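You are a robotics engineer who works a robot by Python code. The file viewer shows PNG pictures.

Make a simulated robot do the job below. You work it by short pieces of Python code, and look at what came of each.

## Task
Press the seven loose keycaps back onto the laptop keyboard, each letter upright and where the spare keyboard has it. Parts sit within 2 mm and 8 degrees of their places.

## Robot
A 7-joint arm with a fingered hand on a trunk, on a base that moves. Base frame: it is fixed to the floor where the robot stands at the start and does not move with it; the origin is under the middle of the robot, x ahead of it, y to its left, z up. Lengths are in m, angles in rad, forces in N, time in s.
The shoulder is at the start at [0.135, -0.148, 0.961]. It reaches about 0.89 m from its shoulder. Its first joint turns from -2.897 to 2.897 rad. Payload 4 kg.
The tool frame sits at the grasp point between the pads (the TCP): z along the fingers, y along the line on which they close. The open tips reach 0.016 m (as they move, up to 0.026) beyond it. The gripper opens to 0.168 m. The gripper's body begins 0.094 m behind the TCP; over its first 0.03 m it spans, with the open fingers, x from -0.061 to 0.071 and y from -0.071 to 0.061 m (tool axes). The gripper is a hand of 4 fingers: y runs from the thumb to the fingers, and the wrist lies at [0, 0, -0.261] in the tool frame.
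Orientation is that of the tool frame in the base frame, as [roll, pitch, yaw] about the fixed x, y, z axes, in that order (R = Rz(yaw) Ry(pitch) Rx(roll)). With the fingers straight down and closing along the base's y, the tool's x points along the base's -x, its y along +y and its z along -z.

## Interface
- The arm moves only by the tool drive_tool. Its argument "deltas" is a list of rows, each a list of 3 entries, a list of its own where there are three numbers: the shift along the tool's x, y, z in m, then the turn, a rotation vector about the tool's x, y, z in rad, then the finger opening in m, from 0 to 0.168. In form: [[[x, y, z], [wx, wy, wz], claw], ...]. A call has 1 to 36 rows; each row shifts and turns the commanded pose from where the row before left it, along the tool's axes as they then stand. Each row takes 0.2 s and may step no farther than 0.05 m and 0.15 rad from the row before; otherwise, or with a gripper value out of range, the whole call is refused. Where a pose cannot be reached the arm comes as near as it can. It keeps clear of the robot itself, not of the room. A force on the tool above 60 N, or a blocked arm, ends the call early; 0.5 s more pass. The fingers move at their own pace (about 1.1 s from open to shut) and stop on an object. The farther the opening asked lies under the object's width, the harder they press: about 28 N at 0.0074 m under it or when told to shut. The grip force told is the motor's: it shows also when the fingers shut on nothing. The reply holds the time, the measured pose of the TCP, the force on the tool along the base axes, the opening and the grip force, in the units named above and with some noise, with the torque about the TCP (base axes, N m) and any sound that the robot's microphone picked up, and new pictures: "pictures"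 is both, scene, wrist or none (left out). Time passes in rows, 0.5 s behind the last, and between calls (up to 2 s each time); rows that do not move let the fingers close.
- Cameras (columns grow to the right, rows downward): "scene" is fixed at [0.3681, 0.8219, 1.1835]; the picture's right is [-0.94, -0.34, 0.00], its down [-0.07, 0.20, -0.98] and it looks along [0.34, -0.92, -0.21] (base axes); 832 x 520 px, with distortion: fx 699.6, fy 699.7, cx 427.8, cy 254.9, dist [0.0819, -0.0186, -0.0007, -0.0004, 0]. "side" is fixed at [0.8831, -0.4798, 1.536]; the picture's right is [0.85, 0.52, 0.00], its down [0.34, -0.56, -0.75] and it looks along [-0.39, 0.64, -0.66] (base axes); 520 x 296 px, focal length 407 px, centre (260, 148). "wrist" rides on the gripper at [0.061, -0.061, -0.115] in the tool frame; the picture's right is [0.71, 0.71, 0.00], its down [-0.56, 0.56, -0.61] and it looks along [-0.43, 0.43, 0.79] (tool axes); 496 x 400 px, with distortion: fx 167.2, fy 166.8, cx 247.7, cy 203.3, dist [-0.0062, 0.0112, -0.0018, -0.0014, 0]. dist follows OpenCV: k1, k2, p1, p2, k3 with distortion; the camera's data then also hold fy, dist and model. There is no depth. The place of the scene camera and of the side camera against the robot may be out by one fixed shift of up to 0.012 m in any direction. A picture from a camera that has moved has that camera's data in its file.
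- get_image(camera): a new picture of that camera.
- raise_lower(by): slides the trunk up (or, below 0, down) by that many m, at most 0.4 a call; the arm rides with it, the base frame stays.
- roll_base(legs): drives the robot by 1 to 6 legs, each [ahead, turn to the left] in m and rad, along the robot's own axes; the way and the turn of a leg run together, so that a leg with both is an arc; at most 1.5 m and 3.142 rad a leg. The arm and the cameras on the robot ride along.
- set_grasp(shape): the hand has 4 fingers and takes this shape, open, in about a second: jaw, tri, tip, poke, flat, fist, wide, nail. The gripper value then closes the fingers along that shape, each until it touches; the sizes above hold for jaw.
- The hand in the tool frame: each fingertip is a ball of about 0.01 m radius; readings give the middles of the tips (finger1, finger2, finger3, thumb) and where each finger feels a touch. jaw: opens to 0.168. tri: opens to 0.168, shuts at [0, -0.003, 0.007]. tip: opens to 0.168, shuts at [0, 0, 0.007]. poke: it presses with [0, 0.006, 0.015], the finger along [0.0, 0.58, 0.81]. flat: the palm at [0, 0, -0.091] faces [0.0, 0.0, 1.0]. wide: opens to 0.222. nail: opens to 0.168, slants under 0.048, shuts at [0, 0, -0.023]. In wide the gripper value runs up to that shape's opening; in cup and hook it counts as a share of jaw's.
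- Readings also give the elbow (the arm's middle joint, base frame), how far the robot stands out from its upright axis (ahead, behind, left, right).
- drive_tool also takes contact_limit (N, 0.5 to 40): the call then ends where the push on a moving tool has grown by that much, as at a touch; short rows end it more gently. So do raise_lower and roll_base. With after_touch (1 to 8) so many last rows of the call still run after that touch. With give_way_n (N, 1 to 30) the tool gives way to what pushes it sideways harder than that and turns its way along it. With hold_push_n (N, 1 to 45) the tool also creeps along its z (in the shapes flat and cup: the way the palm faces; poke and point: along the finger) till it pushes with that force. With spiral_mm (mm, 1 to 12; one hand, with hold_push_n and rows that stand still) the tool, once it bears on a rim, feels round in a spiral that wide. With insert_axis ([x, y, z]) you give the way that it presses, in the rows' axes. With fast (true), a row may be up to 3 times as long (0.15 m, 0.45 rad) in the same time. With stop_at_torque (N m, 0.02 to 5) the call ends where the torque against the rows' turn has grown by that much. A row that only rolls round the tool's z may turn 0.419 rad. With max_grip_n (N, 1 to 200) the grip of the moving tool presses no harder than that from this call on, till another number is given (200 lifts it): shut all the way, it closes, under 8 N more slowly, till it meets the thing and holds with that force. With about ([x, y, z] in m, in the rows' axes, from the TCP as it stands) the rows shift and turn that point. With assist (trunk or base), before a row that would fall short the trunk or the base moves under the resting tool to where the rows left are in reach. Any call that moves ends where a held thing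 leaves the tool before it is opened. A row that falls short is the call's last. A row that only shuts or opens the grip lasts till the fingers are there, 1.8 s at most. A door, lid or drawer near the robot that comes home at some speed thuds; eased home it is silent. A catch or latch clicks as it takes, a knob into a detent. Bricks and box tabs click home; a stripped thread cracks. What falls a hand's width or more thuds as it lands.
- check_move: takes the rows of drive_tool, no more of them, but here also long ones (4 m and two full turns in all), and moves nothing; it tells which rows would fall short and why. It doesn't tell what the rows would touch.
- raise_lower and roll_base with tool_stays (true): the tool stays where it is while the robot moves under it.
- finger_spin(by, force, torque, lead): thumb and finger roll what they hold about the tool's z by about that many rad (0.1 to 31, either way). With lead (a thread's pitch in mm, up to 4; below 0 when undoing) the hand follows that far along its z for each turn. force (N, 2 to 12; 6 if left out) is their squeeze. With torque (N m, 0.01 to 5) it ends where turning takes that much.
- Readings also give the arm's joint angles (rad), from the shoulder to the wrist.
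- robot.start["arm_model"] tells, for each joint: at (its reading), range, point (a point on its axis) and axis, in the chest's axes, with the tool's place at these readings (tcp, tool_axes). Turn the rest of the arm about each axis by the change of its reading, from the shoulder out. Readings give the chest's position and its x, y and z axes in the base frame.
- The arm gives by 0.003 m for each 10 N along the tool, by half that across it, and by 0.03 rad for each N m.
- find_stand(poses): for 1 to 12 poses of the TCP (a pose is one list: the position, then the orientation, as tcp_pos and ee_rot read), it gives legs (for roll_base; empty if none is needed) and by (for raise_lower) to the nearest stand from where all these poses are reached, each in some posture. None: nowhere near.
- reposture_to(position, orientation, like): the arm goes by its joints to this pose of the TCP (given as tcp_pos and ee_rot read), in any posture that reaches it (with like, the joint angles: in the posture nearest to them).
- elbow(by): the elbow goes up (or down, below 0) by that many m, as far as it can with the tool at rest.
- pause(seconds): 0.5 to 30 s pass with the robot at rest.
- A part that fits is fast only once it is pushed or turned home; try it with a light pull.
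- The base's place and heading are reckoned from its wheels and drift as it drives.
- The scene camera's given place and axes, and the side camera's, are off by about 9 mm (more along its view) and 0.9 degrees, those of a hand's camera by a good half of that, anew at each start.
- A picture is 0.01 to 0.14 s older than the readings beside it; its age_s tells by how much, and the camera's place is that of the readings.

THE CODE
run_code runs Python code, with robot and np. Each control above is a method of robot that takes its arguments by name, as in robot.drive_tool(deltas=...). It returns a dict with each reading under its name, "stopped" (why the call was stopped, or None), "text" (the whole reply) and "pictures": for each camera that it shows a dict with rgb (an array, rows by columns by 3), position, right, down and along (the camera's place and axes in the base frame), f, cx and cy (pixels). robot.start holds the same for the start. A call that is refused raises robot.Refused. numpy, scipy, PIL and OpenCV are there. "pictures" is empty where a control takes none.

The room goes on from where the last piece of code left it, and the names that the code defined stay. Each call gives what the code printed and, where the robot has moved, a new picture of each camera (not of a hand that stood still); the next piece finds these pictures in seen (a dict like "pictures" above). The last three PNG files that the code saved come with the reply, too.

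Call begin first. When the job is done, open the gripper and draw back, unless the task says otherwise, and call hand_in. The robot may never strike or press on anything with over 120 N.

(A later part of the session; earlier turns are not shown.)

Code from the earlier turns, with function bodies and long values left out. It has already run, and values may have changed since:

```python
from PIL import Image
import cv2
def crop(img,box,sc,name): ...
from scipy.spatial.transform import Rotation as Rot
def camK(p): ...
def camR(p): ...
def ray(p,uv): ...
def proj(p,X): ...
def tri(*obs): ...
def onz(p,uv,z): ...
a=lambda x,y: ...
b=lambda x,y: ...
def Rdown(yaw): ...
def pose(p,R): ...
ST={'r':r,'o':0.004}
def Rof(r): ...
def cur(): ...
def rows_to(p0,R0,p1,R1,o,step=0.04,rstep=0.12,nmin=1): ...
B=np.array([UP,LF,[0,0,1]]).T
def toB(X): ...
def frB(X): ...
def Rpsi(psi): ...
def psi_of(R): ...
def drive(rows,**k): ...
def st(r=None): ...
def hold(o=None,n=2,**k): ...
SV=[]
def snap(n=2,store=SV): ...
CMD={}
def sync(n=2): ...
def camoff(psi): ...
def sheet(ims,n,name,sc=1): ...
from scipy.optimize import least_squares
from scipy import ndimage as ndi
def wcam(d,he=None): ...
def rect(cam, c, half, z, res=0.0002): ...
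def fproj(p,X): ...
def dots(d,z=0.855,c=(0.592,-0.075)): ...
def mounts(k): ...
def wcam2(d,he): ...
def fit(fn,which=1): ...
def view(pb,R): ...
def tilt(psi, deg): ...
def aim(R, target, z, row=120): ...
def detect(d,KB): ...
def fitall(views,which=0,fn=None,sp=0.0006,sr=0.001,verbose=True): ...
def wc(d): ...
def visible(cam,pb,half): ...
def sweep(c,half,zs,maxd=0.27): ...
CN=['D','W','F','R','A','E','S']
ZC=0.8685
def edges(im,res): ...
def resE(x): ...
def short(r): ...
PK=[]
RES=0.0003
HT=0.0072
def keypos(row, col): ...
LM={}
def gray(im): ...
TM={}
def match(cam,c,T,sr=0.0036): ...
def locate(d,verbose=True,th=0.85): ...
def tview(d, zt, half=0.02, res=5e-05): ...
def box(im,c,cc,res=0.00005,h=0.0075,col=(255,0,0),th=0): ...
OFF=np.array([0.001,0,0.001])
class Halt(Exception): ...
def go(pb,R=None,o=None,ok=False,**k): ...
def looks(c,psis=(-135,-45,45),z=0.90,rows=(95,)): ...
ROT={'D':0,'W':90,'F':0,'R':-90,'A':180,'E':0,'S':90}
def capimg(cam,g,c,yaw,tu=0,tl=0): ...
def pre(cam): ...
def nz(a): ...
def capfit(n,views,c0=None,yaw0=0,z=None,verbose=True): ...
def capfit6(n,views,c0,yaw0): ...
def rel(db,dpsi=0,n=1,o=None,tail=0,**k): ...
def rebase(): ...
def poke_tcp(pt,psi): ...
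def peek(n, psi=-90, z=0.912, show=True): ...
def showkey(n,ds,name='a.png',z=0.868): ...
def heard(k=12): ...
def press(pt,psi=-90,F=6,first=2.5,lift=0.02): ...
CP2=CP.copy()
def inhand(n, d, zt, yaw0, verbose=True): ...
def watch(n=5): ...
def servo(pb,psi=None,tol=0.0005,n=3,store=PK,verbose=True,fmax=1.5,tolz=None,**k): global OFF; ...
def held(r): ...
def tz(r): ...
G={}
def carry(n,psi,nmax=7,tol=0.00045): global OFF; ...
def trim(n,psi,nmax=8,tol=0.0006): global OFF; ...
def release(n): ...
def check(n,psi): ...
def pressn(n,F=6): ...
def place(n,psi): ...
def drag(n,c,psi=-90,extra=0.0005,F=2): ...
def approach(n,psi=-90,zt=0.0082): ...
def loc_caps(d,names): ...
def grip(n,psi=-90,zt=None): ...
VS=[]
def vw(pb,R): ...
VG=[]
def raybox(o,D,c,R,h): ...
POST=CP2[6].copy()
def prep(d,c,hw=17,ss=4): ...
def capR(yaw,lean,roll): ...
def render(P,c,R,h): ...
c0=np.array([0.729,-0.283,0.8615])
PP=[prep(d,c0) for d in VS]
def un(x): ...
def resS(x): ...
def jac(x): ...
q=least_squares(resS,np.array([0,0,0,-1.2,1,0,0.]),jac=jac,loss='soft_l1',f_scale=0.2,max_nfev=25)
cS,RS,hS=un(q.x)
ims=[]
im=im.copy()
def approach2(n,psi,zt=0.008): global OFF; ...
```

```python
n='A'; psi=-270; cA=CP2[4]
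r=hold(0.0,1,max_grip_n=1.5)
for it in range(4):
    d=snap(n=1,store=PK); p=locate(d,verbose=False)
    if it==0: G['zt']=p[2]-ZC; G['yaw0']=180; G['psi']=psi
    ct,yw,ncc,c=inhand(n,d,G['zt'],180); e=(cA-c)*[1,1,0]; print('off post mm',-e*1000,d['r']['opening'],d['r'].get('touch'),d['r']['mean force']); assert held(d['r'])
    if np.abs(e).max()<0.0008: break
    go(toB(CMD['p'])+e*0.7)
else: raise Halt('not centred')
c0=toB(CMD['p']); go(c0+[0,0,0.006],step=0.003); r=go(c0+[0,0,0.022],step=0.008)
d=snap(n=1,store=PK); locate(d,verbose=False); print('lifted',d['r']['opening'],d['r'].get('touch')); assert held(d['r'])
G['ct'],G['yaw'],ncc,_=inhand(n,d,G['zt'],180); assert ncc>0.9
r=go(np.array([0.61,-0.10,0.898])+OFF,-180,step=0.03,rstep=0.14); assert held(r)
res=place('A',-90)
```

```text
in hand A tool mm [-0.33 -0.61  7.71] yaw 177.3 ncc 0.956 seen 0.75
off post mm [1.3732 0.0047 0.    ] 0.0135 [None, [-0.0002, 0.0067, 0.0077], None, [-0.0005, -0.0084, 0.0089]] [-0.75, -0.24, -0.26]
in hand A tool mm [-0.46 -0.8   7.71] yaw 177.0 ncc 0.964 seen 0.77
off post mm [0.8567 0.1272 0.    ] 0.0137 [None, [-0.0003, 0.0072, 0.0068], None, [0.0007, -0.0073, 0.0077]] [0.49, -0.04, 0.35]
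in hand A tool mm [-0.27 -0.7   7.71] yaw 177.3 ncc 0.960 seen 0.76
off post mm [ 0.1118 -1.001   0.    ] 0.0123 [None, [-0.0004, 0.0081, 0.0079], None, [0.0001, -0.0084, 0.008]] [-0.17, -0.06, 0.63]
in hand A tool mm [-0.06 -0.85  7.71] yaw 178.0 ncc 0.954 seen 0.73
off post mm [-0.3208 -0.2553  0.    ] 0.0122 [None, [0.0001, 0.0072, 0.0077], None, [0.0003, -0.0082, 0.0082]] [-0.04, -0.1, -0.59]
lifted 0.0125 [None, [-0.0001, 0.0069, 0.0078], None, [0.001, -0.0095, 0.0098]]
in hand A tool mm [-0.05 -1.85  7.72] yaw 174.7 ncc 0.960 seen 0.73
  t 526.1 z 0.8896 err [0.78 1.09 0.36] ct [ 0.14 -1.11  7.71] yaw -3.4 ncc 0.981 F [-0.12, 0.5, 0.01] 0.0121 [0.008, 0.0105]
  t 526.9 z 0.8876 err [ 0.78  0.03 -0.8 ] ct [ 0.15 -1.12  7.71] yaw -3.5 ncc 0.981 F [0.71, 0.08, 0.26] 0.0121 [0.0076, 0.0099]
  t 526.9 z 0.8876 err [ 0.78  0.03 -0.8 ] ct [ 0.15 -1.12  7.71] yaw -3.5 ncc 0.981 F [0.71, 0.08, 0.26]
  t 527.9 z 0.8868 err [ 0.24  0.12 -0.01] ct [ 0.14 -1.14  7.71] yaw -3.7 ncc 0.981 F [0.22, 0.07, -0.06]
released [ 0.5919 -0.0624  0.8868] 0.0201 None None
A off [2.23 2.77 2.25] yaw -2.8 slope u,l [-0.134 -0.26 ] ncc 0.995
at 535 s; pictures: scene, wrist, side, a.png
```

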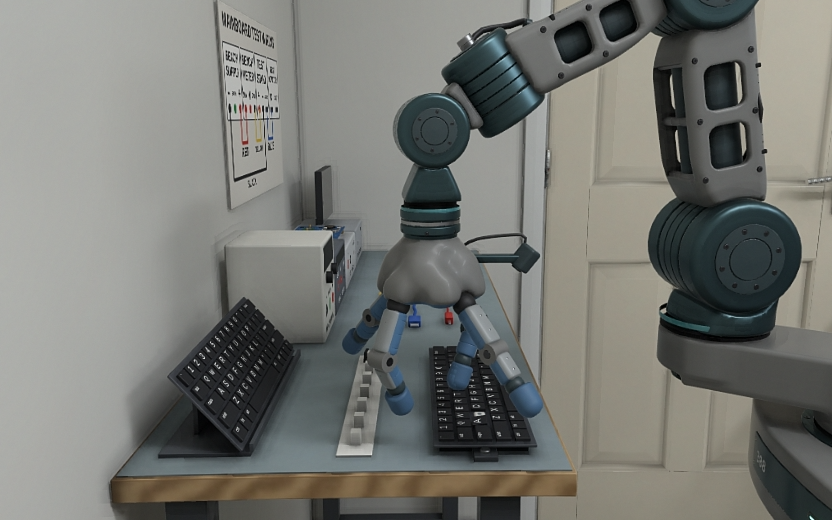

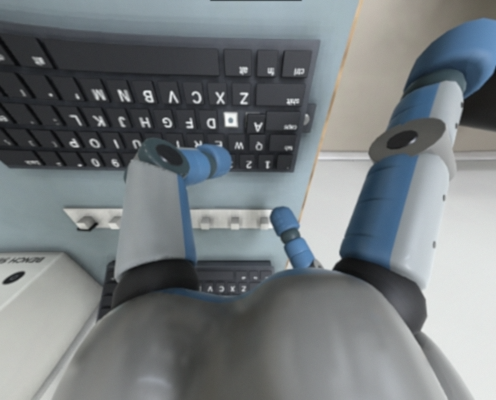

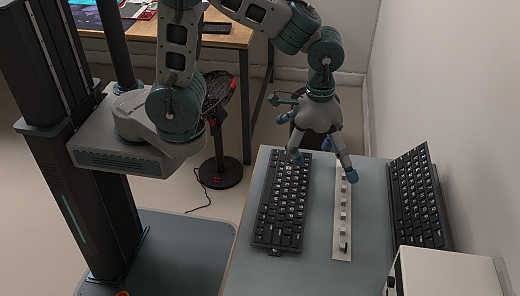

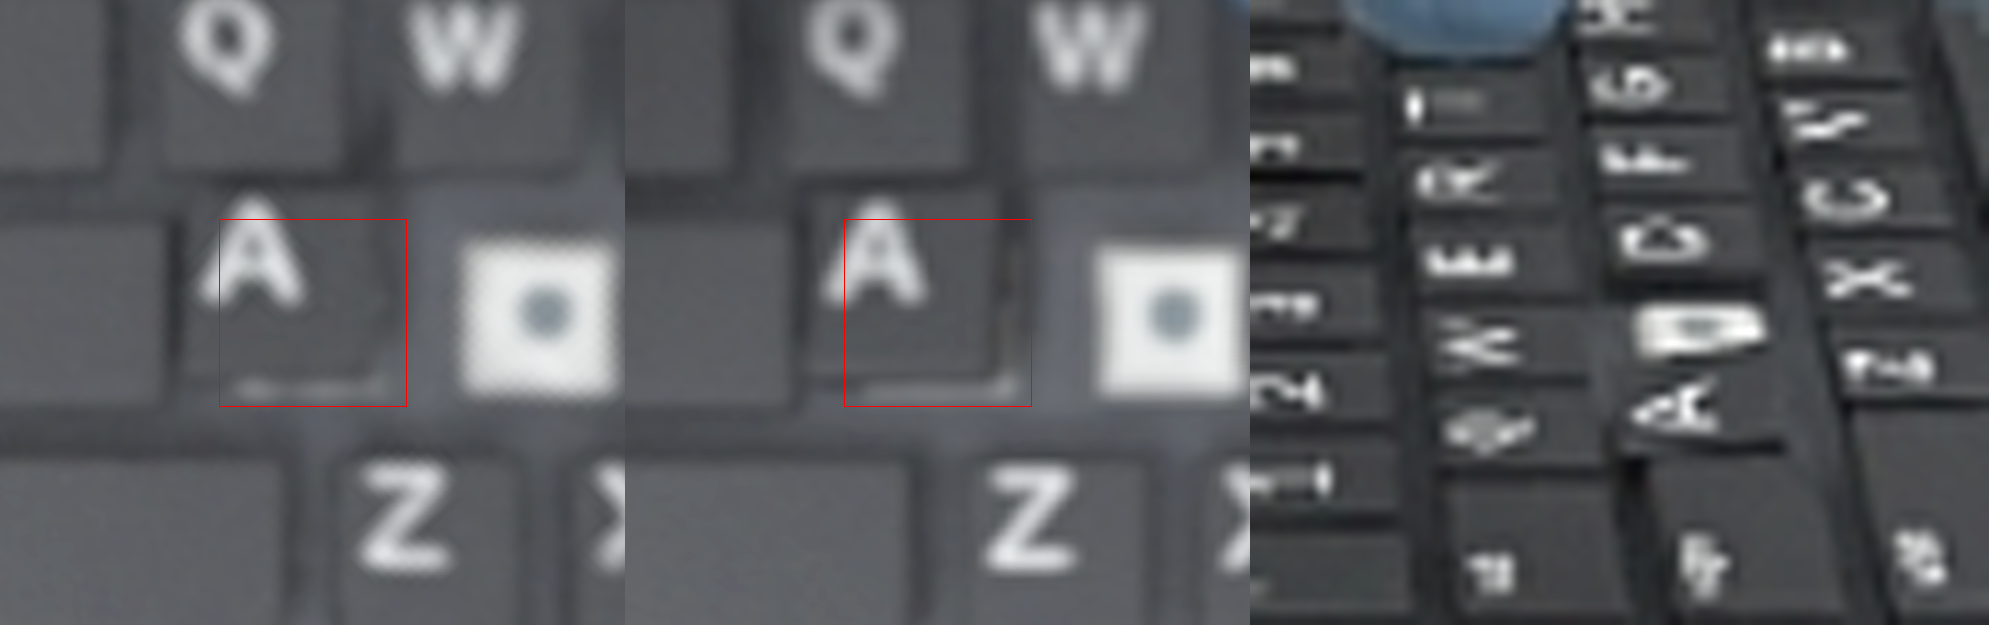

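```python
res=drag('A',res[0].copy())
```

```text
servo [ 0.5952 -0.0583  0.8922] err mm [-1.02 -0.96  1.37] psi -89.70 F [0.31, -0.21, -0.43] 0.0 
  servo [ 0.5941 -0.0589  0.8929] err mm [ 0.17 -0.45  0.62] psi -89.58 F [-0.03, -0.34, 0.2] 0.0 
STOPPED stopped in row 19: the force on the tool changed by as much as was asked; the commanded pose now lies on the row's line, as far along as the tool got []
t 545.4 B [ 0.592  -0.0596  0.8883] psi -89.59 z [-0.0036  0.001  -1.    ] F [0.7, -0.1, 2.4] op 0.0 g 0.1 stop stopped in row 19: the force on the tool changed by as much as was asked; the commanded pose now lies on the row's line, as far along as the tool got {'touch': [None, None, None, [-0.0042, -0.0002, 0.018]]}
t 546.1 B [ 0.5919 -0.0597  0.8881] psi -89.59 z [-0.0036  0.001  -1.    ] F [0.2, 0.39, 1.38] op 0.0 g 0.1 stop None {'touch': [None, None, None, [-0.0027, -0.0013, 0.0183]]}
t 547.3 B [ 0.5931 -0.0598  0.8884] psi -89.70 z [-0.0036 -0.001  -1.    ] F [0.46, 0.04, 2.31] op 0.0 g 0.0 stop None {'touch': [None, None, None, [-0.0062, 0.0, 0.0186]]}
t 548.5 B [ 0.5923 -0.0611  0.8864] psi -89.70 z [-0.0036  0.001  -1.    ] F [0.23, -0.25, 0.19] op 0.0 g 0.1 stop None {}
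t 549.7 B [ 0.5914 -0.0621  0.8852] psi -89.59 z [-0.0036  0.001  -1.    ] F [-0.88, 0.28, 2.48] op 0.0 g 0.1 stop None {'touch': [None, None, None, [-0.0004, 0.0, 0.0175]], 'heard': 'snap'}
heard [(549.7, 'snap')]
A off [ 0.09 -0.06  0.16] yaw -1.1 slope u,l [ 0.098 -0.031] ncc 0.997
at 555 s; pictures: scene, wrist, side, a.png
```

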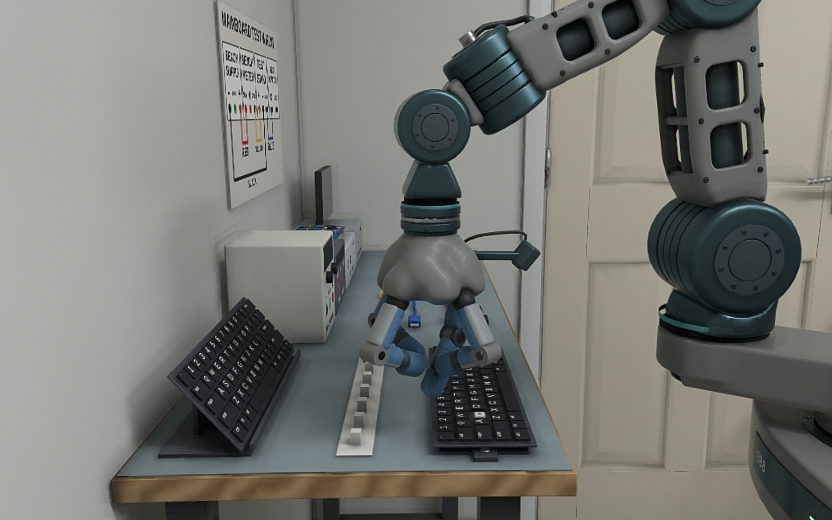

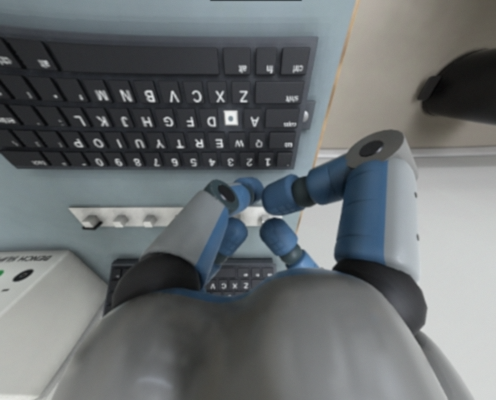

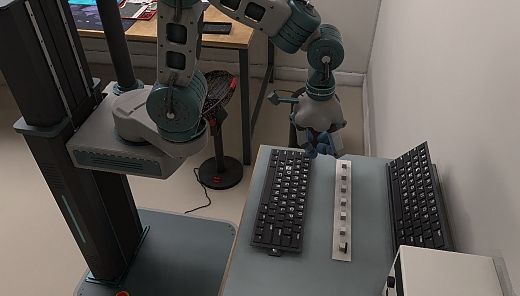

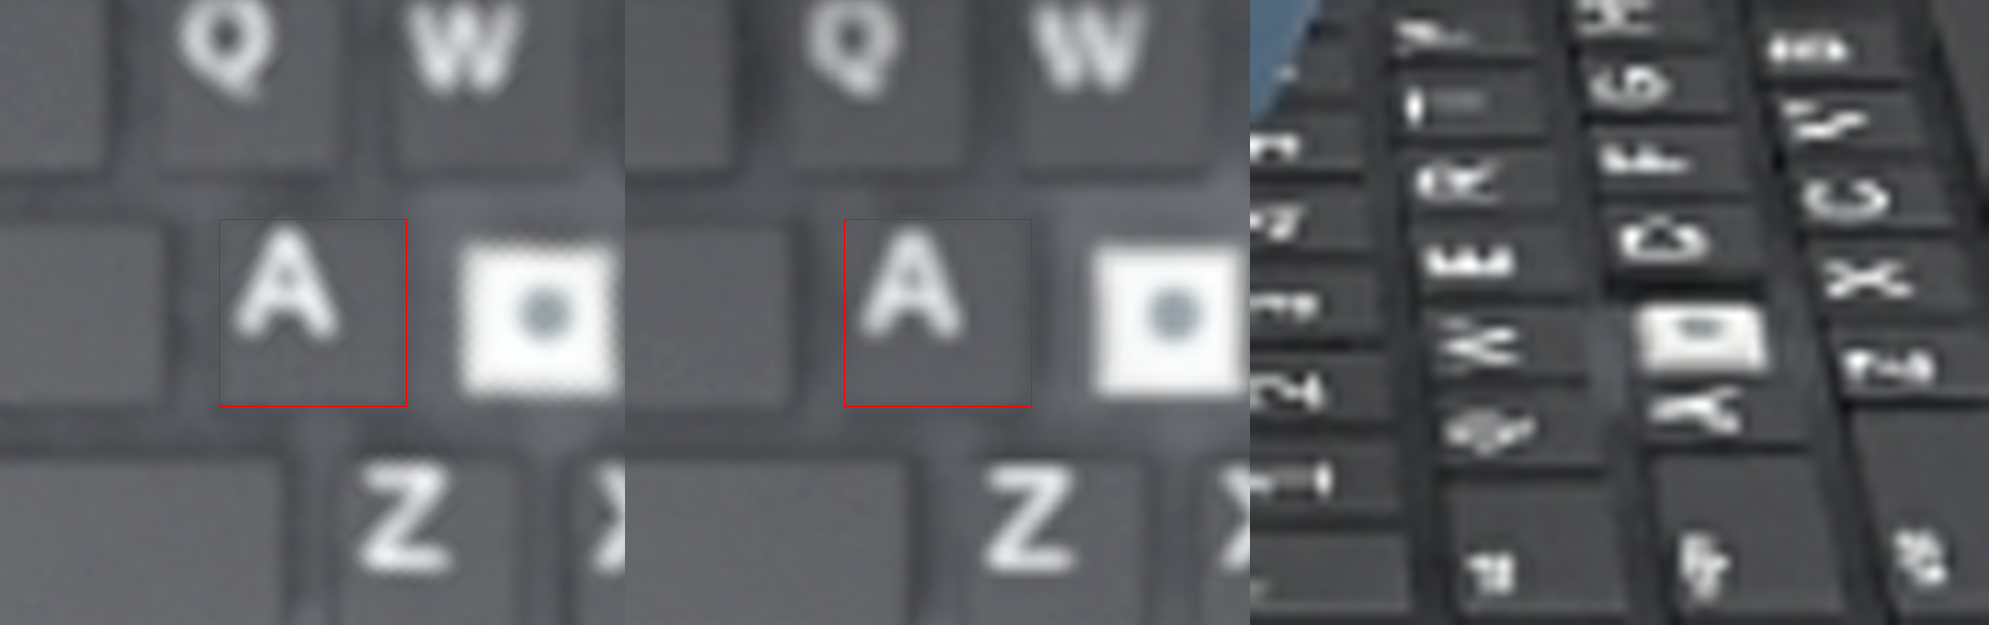

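```python
VA=[d for d in PK if 505<d['r']['time']<514]
print([(d['r']['time'],np.round(toB(d['pp']),4).tolist()) for d in VA])
views=VS[1:4]+VS[4:]+VA[:1]+VA[-1:]
c0=np.array([0.728,-0.283,0.8605])
PP=[prep(d,c0,hw=22) for d in views]
for P in PP:
    I=P['I']; dark=np.percentile(I,0.7); bg=np.clip(ndi.grey_closing(I,size=(25,25))*0.58,70,None)
    P['M']=np.clip((bg-I)/(bg-dark-10),0,1)
q=least_squares(resS,np.array([0,0,0,-1.2,0.5,0,0.]),jac=jac,loss='soft_l1',f_scale=0.2,max_nfev=20)
cS,RS,hS=un(q.x); print(cS,q.x[3:6]*5,hS)
ims=[]
for P in PP:
    m=render(P,cS,RS,hS); I=cv2.resize(P['I'],None,fx=8,fy=8,interpolation=cv2.INTER_CUBIC).clip(0,255).astype(np.uint8); I=np.dstack([I]*3).copy()
    mm=cv2.resize(m,None,fx=8,fy=8,interpolation=cv2.INTER_CUBIC)>0.5
    I[mm^ndi.binary_erosion(mm)]=(255,0,0); ims.append(I)
sheet(ims,4,'a.png',1.2)
# the face as it would lie after tipping toward the robot (picture up = +u = the lower edge now)
ims=[]
for d in (VA[0],VA[-1],VS[1]):
    g=(np.arange(440)-219.5)*0.00005; Y,Z=np.meshgrid(-g,g)
    X=cS+RS[:,0]*hS[0]+Y.reshape(-1,1)*RS[:,1]+Z.reshape(-1,1)*RS[:,2]
    uv=fproj(wc(d),frB(X)).reshape(440,440,2).astype(np.float32)
    im=cv2.remap(d['w']['rgb'],uv[...,0],uv[...,1],cv2.INTER_CUBIC); im=np.clip((im/255.)**0.6*300,0,255).astype(np.uint8); cv2.rectangle(im,(70,70),(370,370),(255,0,0),1); ims.append(im)
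sheet(ims,3,'b.png')
for nm,c in {'a':(0.738,-0.305),'b':(0.704,-0.305),'c':(0.738,-0.025),'d':(0.704,-0.025)}.items():
    SVs=SV; SV=SVs+VS[1:4]; print(nm,sweep(c,0.005,np.arange(0.846,0.860,0.0004),0.24)); SV=SVs
```

```text
[(509.4, [0.7274, -0.201, 0.8925]), (510.2, [0.7243, -0.2016, 0.892]), (511.9, [0.7239, -0.2032, 0.8759]), (512.9, [0.7223, -0.2021, 0.8762])]
[ 0.7283 -0.283   0.8588] [-6.0494  4.4171 -1.5142] [0.0018 0.0075 0.0075]
a (np.float64(0.8539999999999991), np.float64(0.9840528467902723), 5)
b (np.float64(0.8535999999999991), np.float64(0.9852222136682649), 4)
c (np.float64(0.8535999999999991), np.float64(0.976525050233524), 6)
d (np.float64(0.8523999999999993), np.float64(0.9912491605400475), 6)
at 555 s; pictures: a.png, b.png
```

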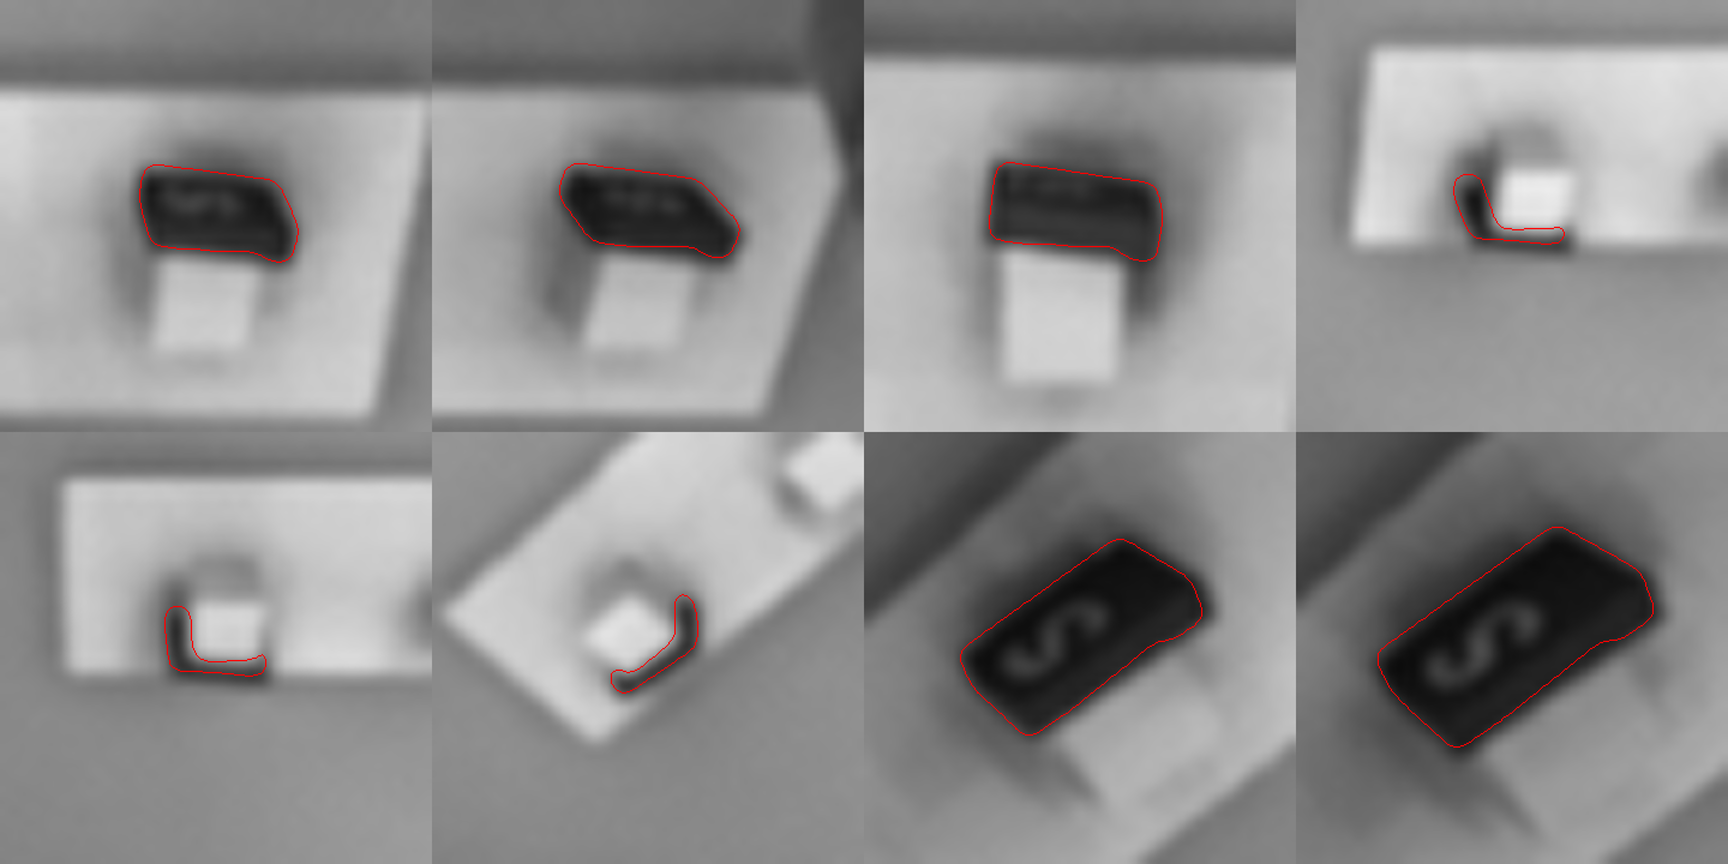

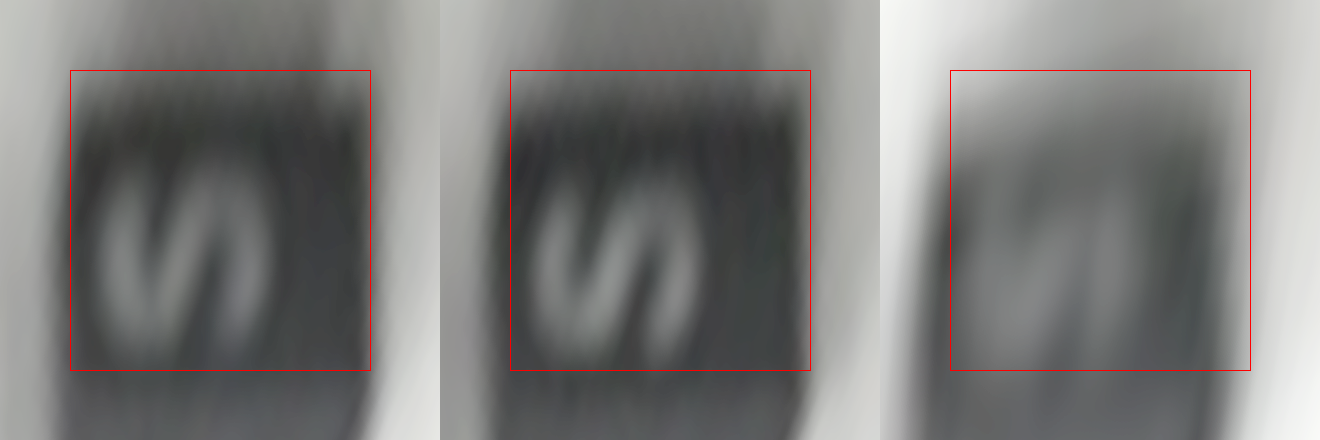

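```python
go([0.64,-0.2,0.95],-45)
ST['r']=robot.set_grasp(shape='tip'); hold(0.029,1,max_grip_n=1.5)
RP=Rpsi(-22)@Rot.from_rotvec([0,np.radians(4),0]).as_matrix()
if (B.T@RP[:,0])[2]<0: RP=Rpsi(-22)@Rot.from_rotvec([0,-np.radians(4),0]).as_matrix()
print(B.T@RP)
PS=np.array([0.7284,-0.283,0.8647]); TG=PS-toB(RP@np.array([0,0,0.0075])); print(TG)
for nm,pt in {'far idle':[-0.124,0,-0.012],'near idle':[0.124,0,-0.012]}.items(): print(nm,TG+toB(RP@np.array(pt)))
go(np.array([0.66,-0.283,0.96])+OFF,RP)
go(TG+[0,0,0.085]+OFF,RP)
d=servo(TG+[0,0,0.06],RP,n=1,contact_limit=3)
d=servo(TG+[0,0,0.03],RP,n=2,tol=0.001,step=0.005,contact_limit=2); locate(d); print(d['r']['joint angles'])
crop(d['w']['rgb'],(150,130,330,290),6,'a.png')
```

```text
[[-0.9249  0.3746 -0.0647]
 [ 0.3737  0.9272  0.0261]
 [ 0.0698  0.     -0.9976]]
[ 0.7289 -0.2832  0.8722]
far idle [ 0.8444 -0.3298  0.8755]
near idle [ 0.615  -0.2372  0.8928]
  servo [ 0.7268 -0.2836  0.9314] err mm [2.06 0.42 0.81] psi -22.39 F [-0.12, -0.02, 0.05] 0.0303 
  servo [ 0.7273 -0.2828  0.901 ] err mm [ 1.55 -0.39  1.14] psi -22.44 F [-0.01, -0.03, 0.26] 0.0303 
  servo [ 0.729  -0.2833  0.903 ] err mm [-0.16  0.14 -0.79] psi -22.43 F [-0.13, -0.15, 0.3] 0.0303 
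loc 5 90OPL corr mm [-0.0798  0.4357  0.3684] rms px 0.06 -> [ 0.729  -0.2833  0.903 ] psi -22.43
[0.735, -0.374, 0.6, 1.368, -0.002, 1.241, -1.566]
at 566 s; pictures: scene, wrist, side, a.png
```

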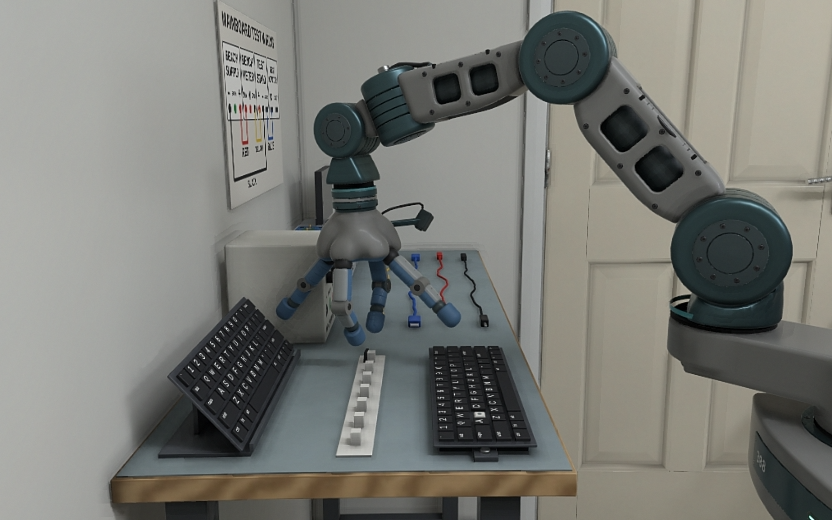

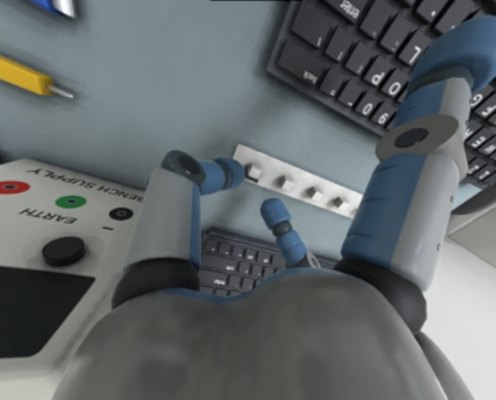

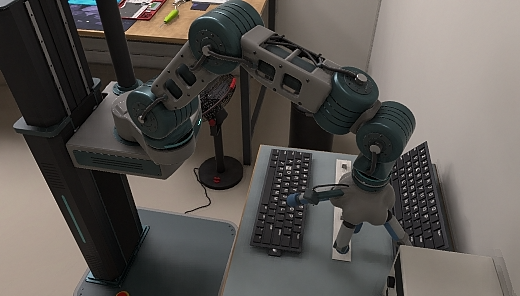

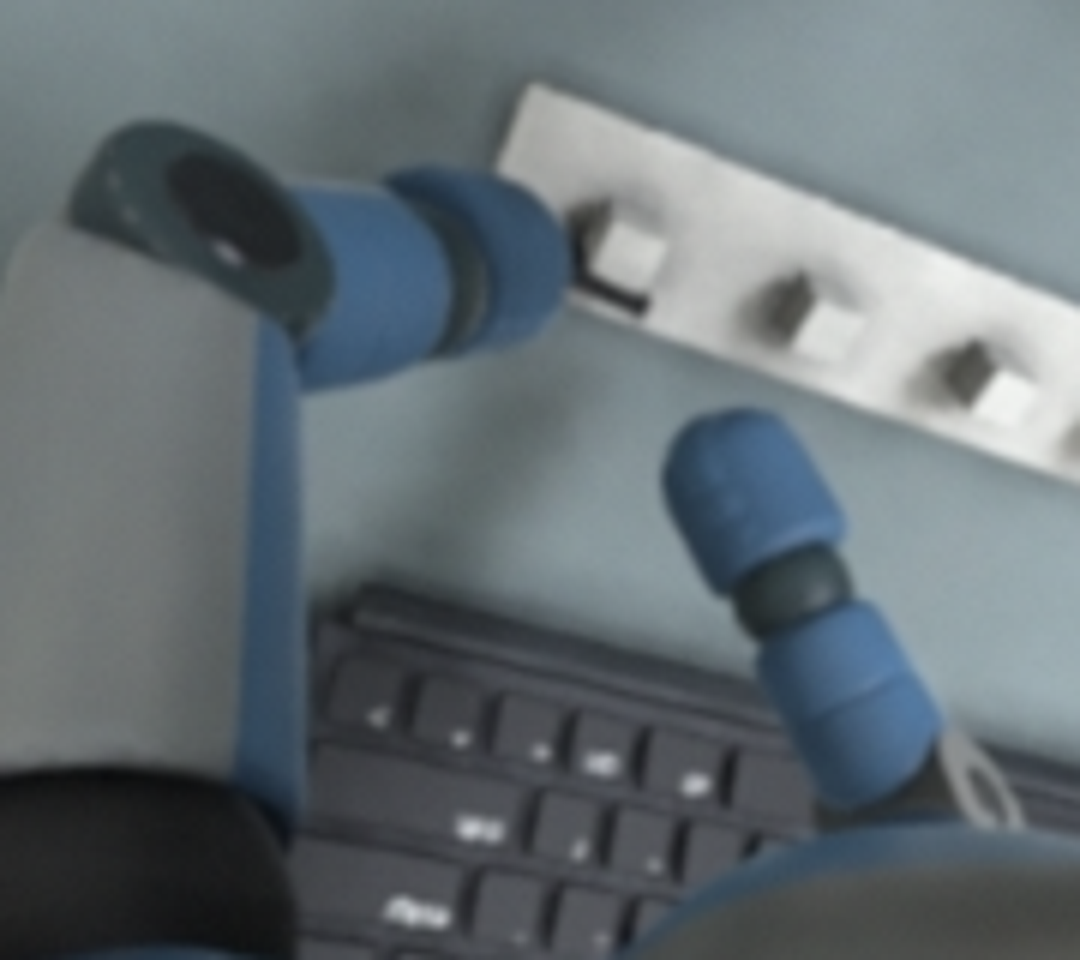

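```python
d=PK[-1]; cam=wc(d)
new={'minus':keypos(2,9.25),'eq':keypos(2,10.25),'back':keypos(2,11.4)+[0.002,0,0],'lb':keypos(1,9.75),'rb':keypos(1,10.75),'semi':keypos(0,9),'bs':keypos(1,11.75),'sc1':np.array([0.7035,-0.3065,0.8535]),'kbc':np.array([0.643,-0.303,0.8615])}
for k,c in new.items():
    g=gray(rect(cam,c,(HT,HT),c[2],RES)[0]); LM[k]=c; TM[k]=((g-g.mean())/g.std()).astype(np.float32)
sheet([np.uint8(np.clip(TM[k]*50+80,0,255)) for k in new],9,'c.png',3)
d=servo(TG+[0,0,0.012],RP,n=2,tol=0.0008,step=0.003,contact_limit=1.5); locate(d)
d=servo(TG+[0,0,0.004],RP,n=2,tol=0.0008,step=0.002,contact_limit=1.5); locate(d); print(d['r']['fingertips'])
def ovl(d,name,c=None,R=None):
    cam=wc(d); im=cv2.resize(cam['rgb'][160:230,220:300],None,fx=12,fy=12,interpolation=cv2.INTER_CUBIC)
    c=np.array([0.7284,-0.283,0.861]) if c is None else c; R=capR(-6,2,0) if R is None else R
    V_=np.array([[a_,b_,c_] for a_ in(-1,1) for b_ in(-1,1) for c_ in(-1,1)])*[0.0017,0.0075,0.0075]
    uv=(fproj(cam,frB(c+V_@R.T))-[220,160]+0.5)*12
    for i in range(8):
        for j in (1,2,4):
            if i^j>i: cv2.line(im,tuple(uv[i].astype(int)),tuple(uv[i^j].astype(int)),(255,0,0),1)
    Image.fromarray(im).save(name)
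ovl(d,'a.png'); crop(d['s']['rgb'],(270,300,410,400),7,'b.png')
```

```text
servo [ 0.73   -0.2819  0.8841] err mm [-1.09 -1.27  0.09] psi -22.45 F [-0.25, 0.07, 0.34] 0.0303 
  servo [ 0.729  -0.2829  0.8841] err mm [-0.11 -0.25  0.13] psi -22.44 F [-0.48, -0.86, -0.47] 0.0303 
loc 11 0TPminuseqbacklbrbsemisc1kbc corr mm [ 1.1826 -0.7584  0.1519] rms px 0.16 -> [ 0.729  -0.2829  0.8841] psi -22.44
  servo [ 0.7286 -0.2831  0.8769] err mm [ 0.25 -0.11 -0.71] psi -22.43 F [0.27, 0.48, 0.07] 0.0303 
loc 9 0Pminuseqbacklbrbsc1kbc corr mm [0.4107 0.2375 0.3913] rms px 0.19 -> [ 0.7286 -0.2831  0.8769] psi -22.43
[[0.1237, 0.0003, -0.013], [0.0005, 0.0238, 0.0067], [-0.1236, 0.0004, -0.0135], [-0.0003, -0.0236, 0.0055]]
at 571 s; pictures: scene, wrist, side, c.png, a.png, b.png
```

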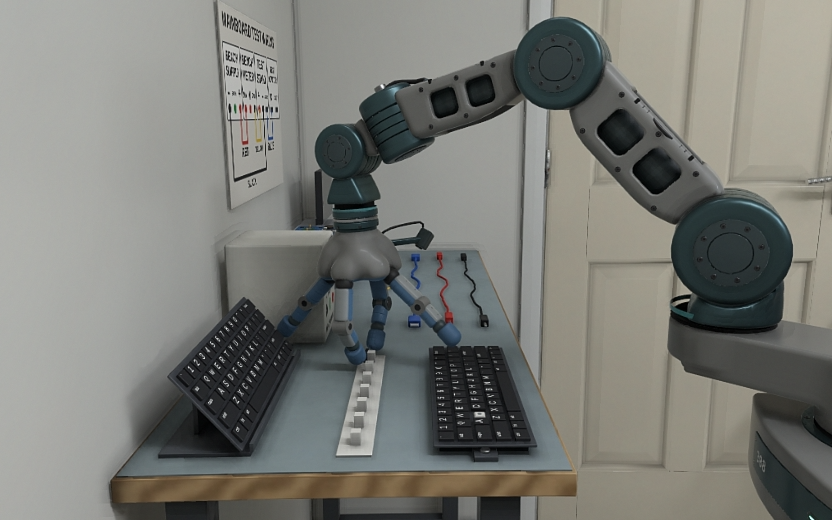

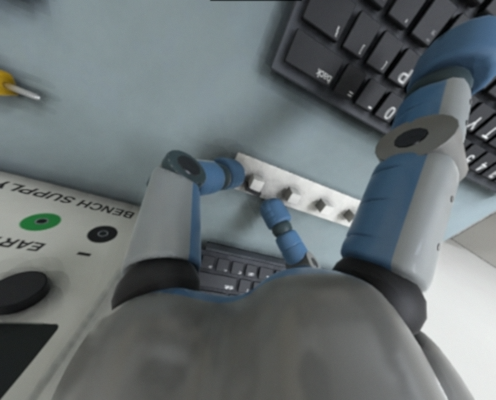

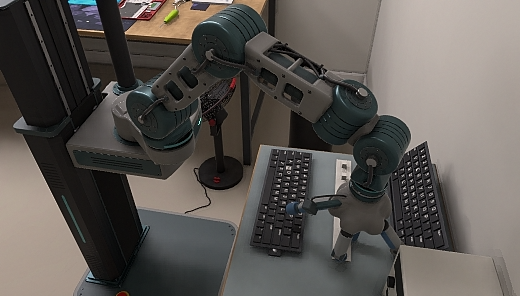

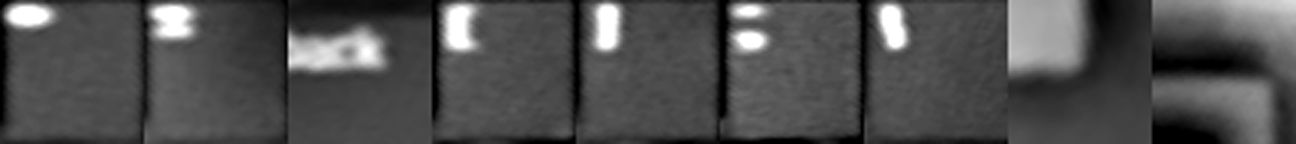

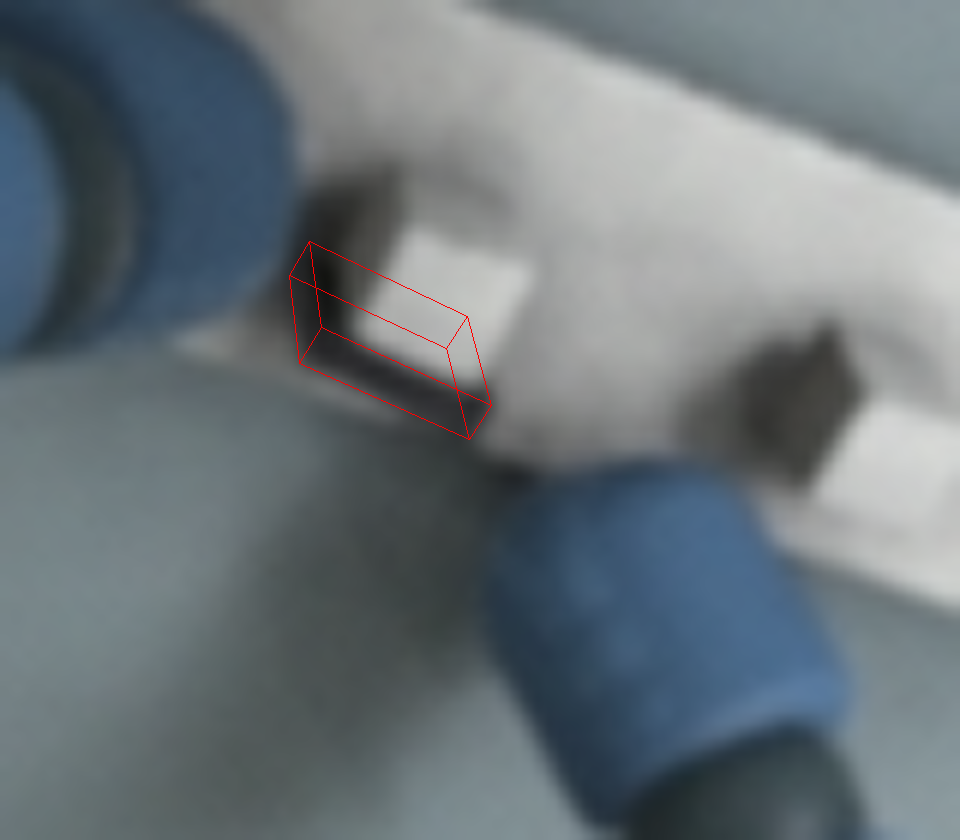

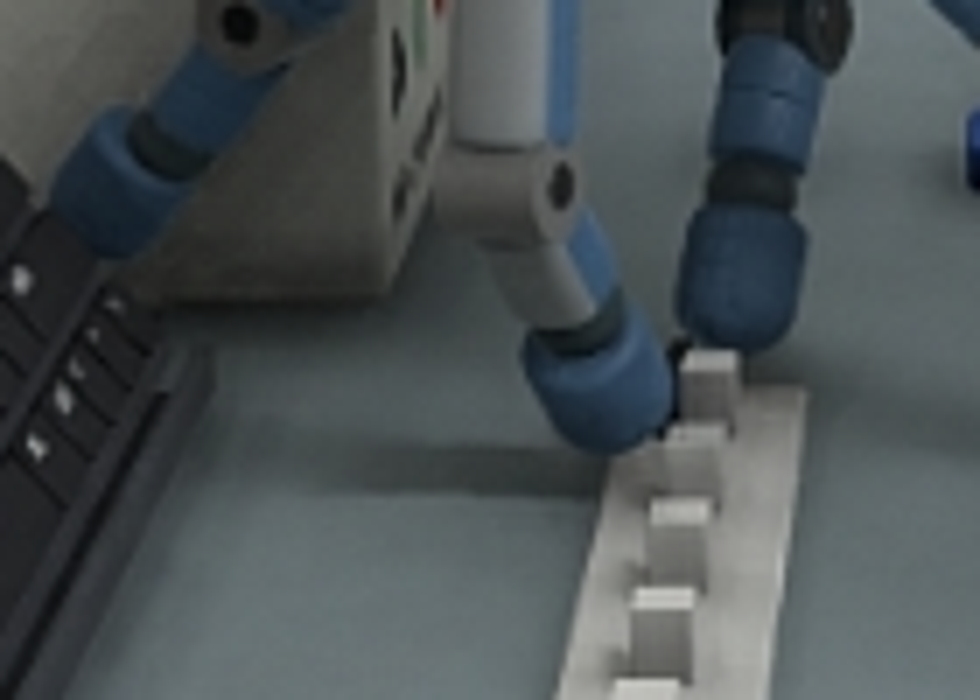

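```python
d=servo(TG+[0,0,0.0005],RP,n=10,tol=0.0005,tolz=0.0007,step=0.001,contact_limit=1.5); p=locate(d)
assert np.abs(p-TG)[:2].max()<0.0007
r=hold(0.0,1,max_grip_n=1.5); print(r['opening'],r.get('touch'))
d=snap(n=2,store=PK); locate(d); print(d['r']['text'])
ovl(d,'a.png'); crop(d['s']['rgb'],(270,300,410,400),7,'b.png')
for t in d['r'].get('touch') or []:
    if t: print(toB(d['pp']+d['RR']@np.array(t)))
```

```text
servo [ 0.7289 -0.2846  0.8739] err mm [ 0.03  1.44 -1.17] psi -22.41 F [-0.09, -0.08, 0.08] 0.0303 
  servo [ 0.7291 -0.2837  0.8728] err mm [-0.23  0.52 -0.08] psi -22.41 F [0.31, -0.41, 0.21] 0.0303 
  servo [ 0.7291 -0.2838  0.8727] err mm [-0.17  0.57  0.01] psi -22.40 F [-0.21, 0.05, -0.13] 0.0303 
  servo [ 0.7293 -0.2828  0.8728] err mm [-0.42 -0.41 -0.07] psi -22.45 F [-0.27, 0.32, -0.12] 0.0303 
loc 4 backrbsc1kbc corr mm [0.3557 0.0635 0.4547] rms px 0.31 -> [ 0.7293 -0.2828  0.8728] psi -22.45
0.0114 [None, [0.0032, 0.01, 0.0073], None, [-0.0016, -0.0072, 0.0073]]
loc 4 backrbsc1kbc corr mm [0.2275 0.024  0.4224] rms px 0.14 -> [ 0.7292 -0.2828  0.8726] psi -22.44
time: 576.8
tcp_pos: [0.7819, -0.0001, 0.8722]
ee_rot: [-3.141, -0.067, 3.12]
force: [0.2, -0.9, 0.2]
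mean force: [-0.12, 0.22, 0.46]
ft_torque: [0.0, 0.0, 0.0]
opening: 0.0114
grasp_force: 1.3
shape: tip
fingertips: [[0.1186, 0.0009, -0.0077], [-0.0005, 0.017, 0.0074], [-0.1188, 0.0001, -0.0085], [-0.0008, -0.0155, 0.0066]]
touch: [-, [0.0029, 0.0097, 0.0068], -, [-0.0005, -0.0068, 0.0078]]
joint angles: [0.738, -0.379, 0.639, 1.414, -0.002, 1.155, -1.564]
elbow: [0.5286, 0.0025, 1.2342]
joints allow a turn about the tool's z of: [4.887, -1.571]
trunk travel left (down, up): [-0.528, 0.062]
robot x, y, heading: [0.1329, 0.0468, 0.344]
stands out: [0.72, 0.257, 0.267, 0.332]
chest position: [0.1325, 0.0485, 1.0446]
chest axes: [[0.9412, 0.3379, -0.0001], [-0.3379, 0.9412, 0.0001], [0.0001, 0.0, 1.0]]
[ 0.7298 -0.2726  0.866 ]
[ 0.7266 -0.2891  0.8648]
at 577 s; pictures: scene, wrist, side, a.png, b.png
```

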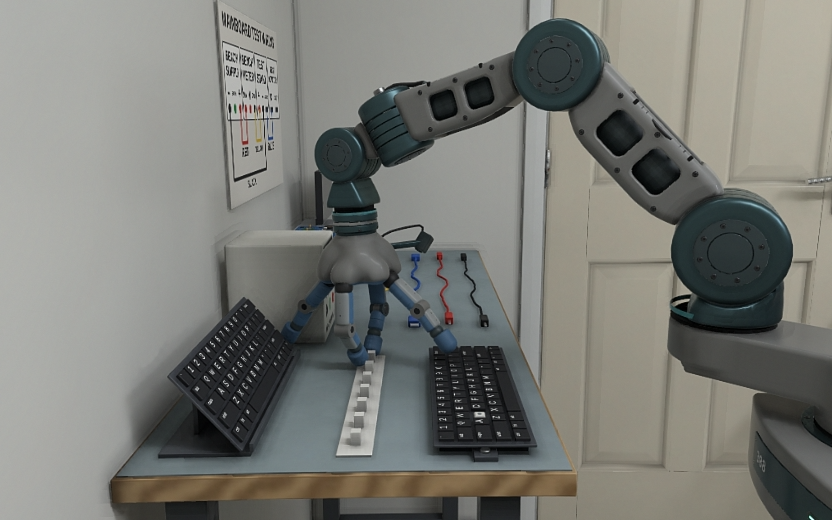

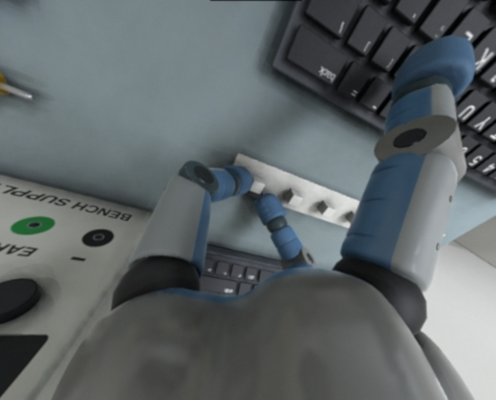

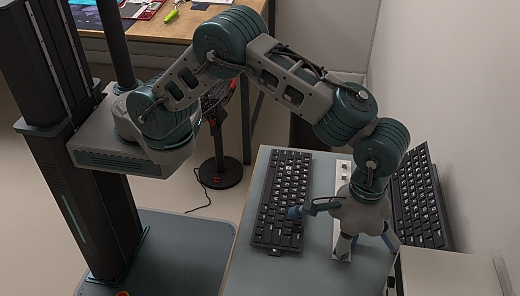

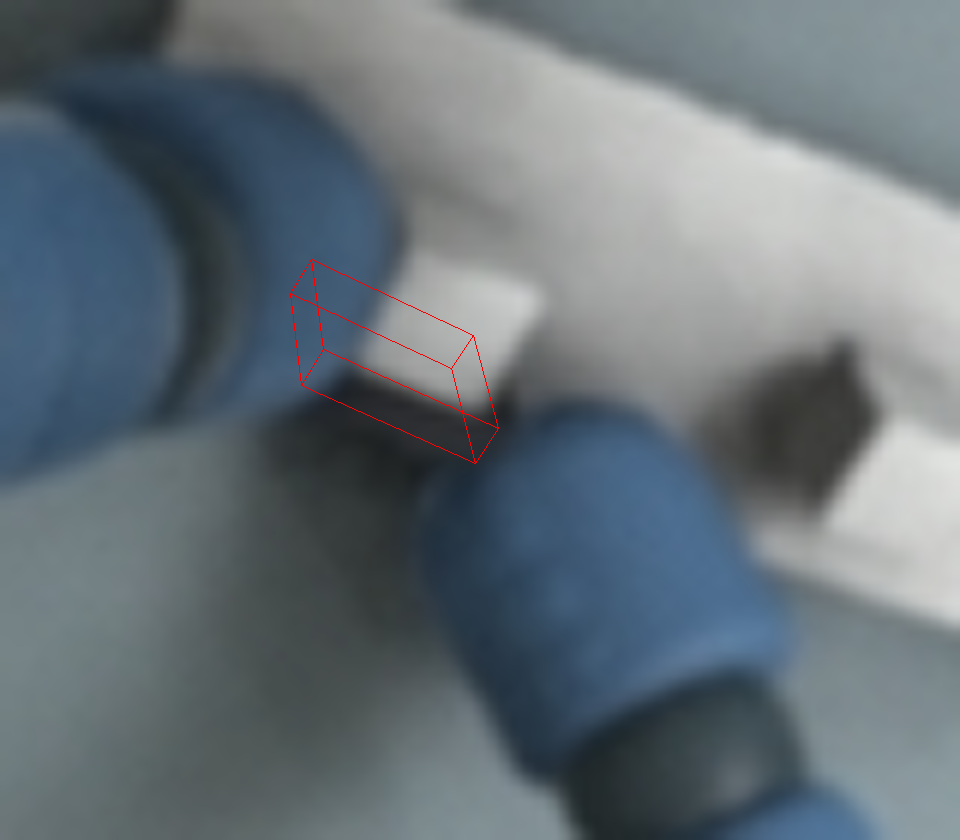

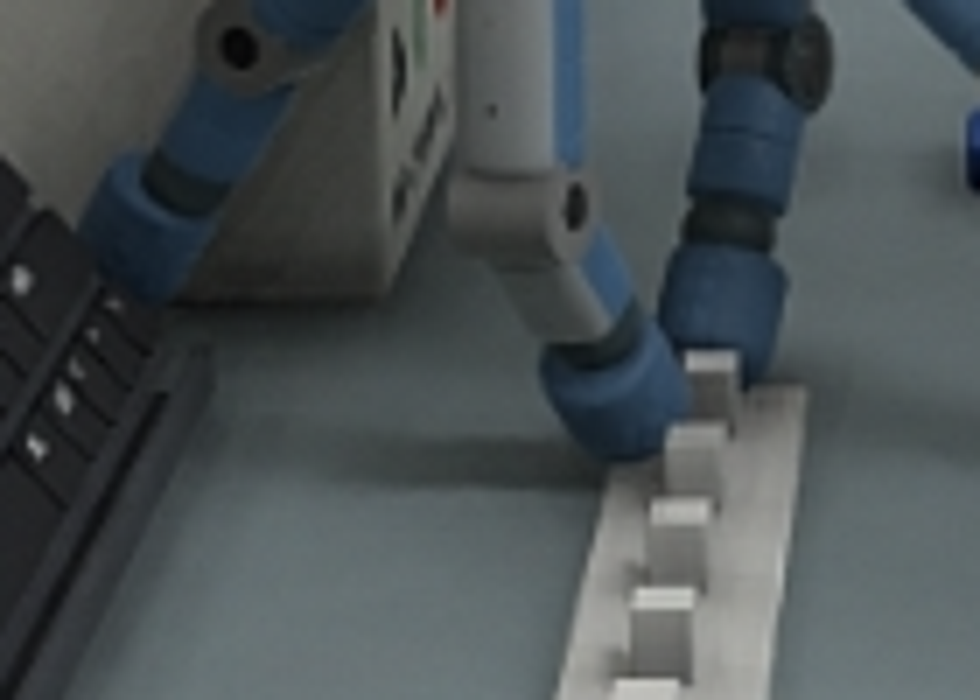

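```python
c0=toB(CMD['p'])
r=go(c0+[0.001,0,0.002],step=0.001); print(r['opening'],r.get('touch')); assert held(r)
r=go(c0+[0.002,0,0.008],step=0.002); print(r['opening'],r.get('touch')); assert held(r)
r=go(c0+[0.002,0,0.024],step=0.005); print(r['opening'],r.get('touch')); assert held(r)
r=go(c0+[-0.06,0.02,0.024],step=0.02); assert held(r)
r=go(np.array([0.60,-0.20,0.896])+OFF,step=0.02); assert held(r)
d=snap(n=1,store=PK); p=locate(d); print(d['r']['opening'],d['r'].get('touch'))
RCT=RP.T@B@capR(-6,2,0)            # cap axes in the tool frame
CCT=RP.T@frB(np.array([0.7284,-0.2815,0.861])-np.array([0.7292,-0.2828,0.8726])); print(CCT)
def ovh(d,name):
    ovl(d,name,toB(d['pp']+d['RR']@CCT),B.T@d['RR']@RCT)
ovh(d,'a.png')
uv=fproj(d['s'],d['pp'])[0].astype(int); crop(d['s']['rgb'],(uv[0]-60,uv[1]-40,uv[0]+40,uv[1]+40),9,'b.png')
```

```text
STOPPED stopped in row 3: the held thing left the tool; the commanded pose is now the measured one []
Traceback (most recent call last):
  File "code60", line 3, in <module>
    r=go(c0+[0.001,0,0.002],step=0.001); print(r['opening'],r.get('touch')); assert held(r)
  File "code29", line 6, in go
    if r['stopped'] and not ok: raise Halt(r['stopped'])
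                                ^^^^^^^^^^^^^^^^^^^^^^^^
Halt: stopped in row 3: the held thing left the tool; the commanded pose is now the measured one
at 578 s; pictures: scene, wrist, side
```

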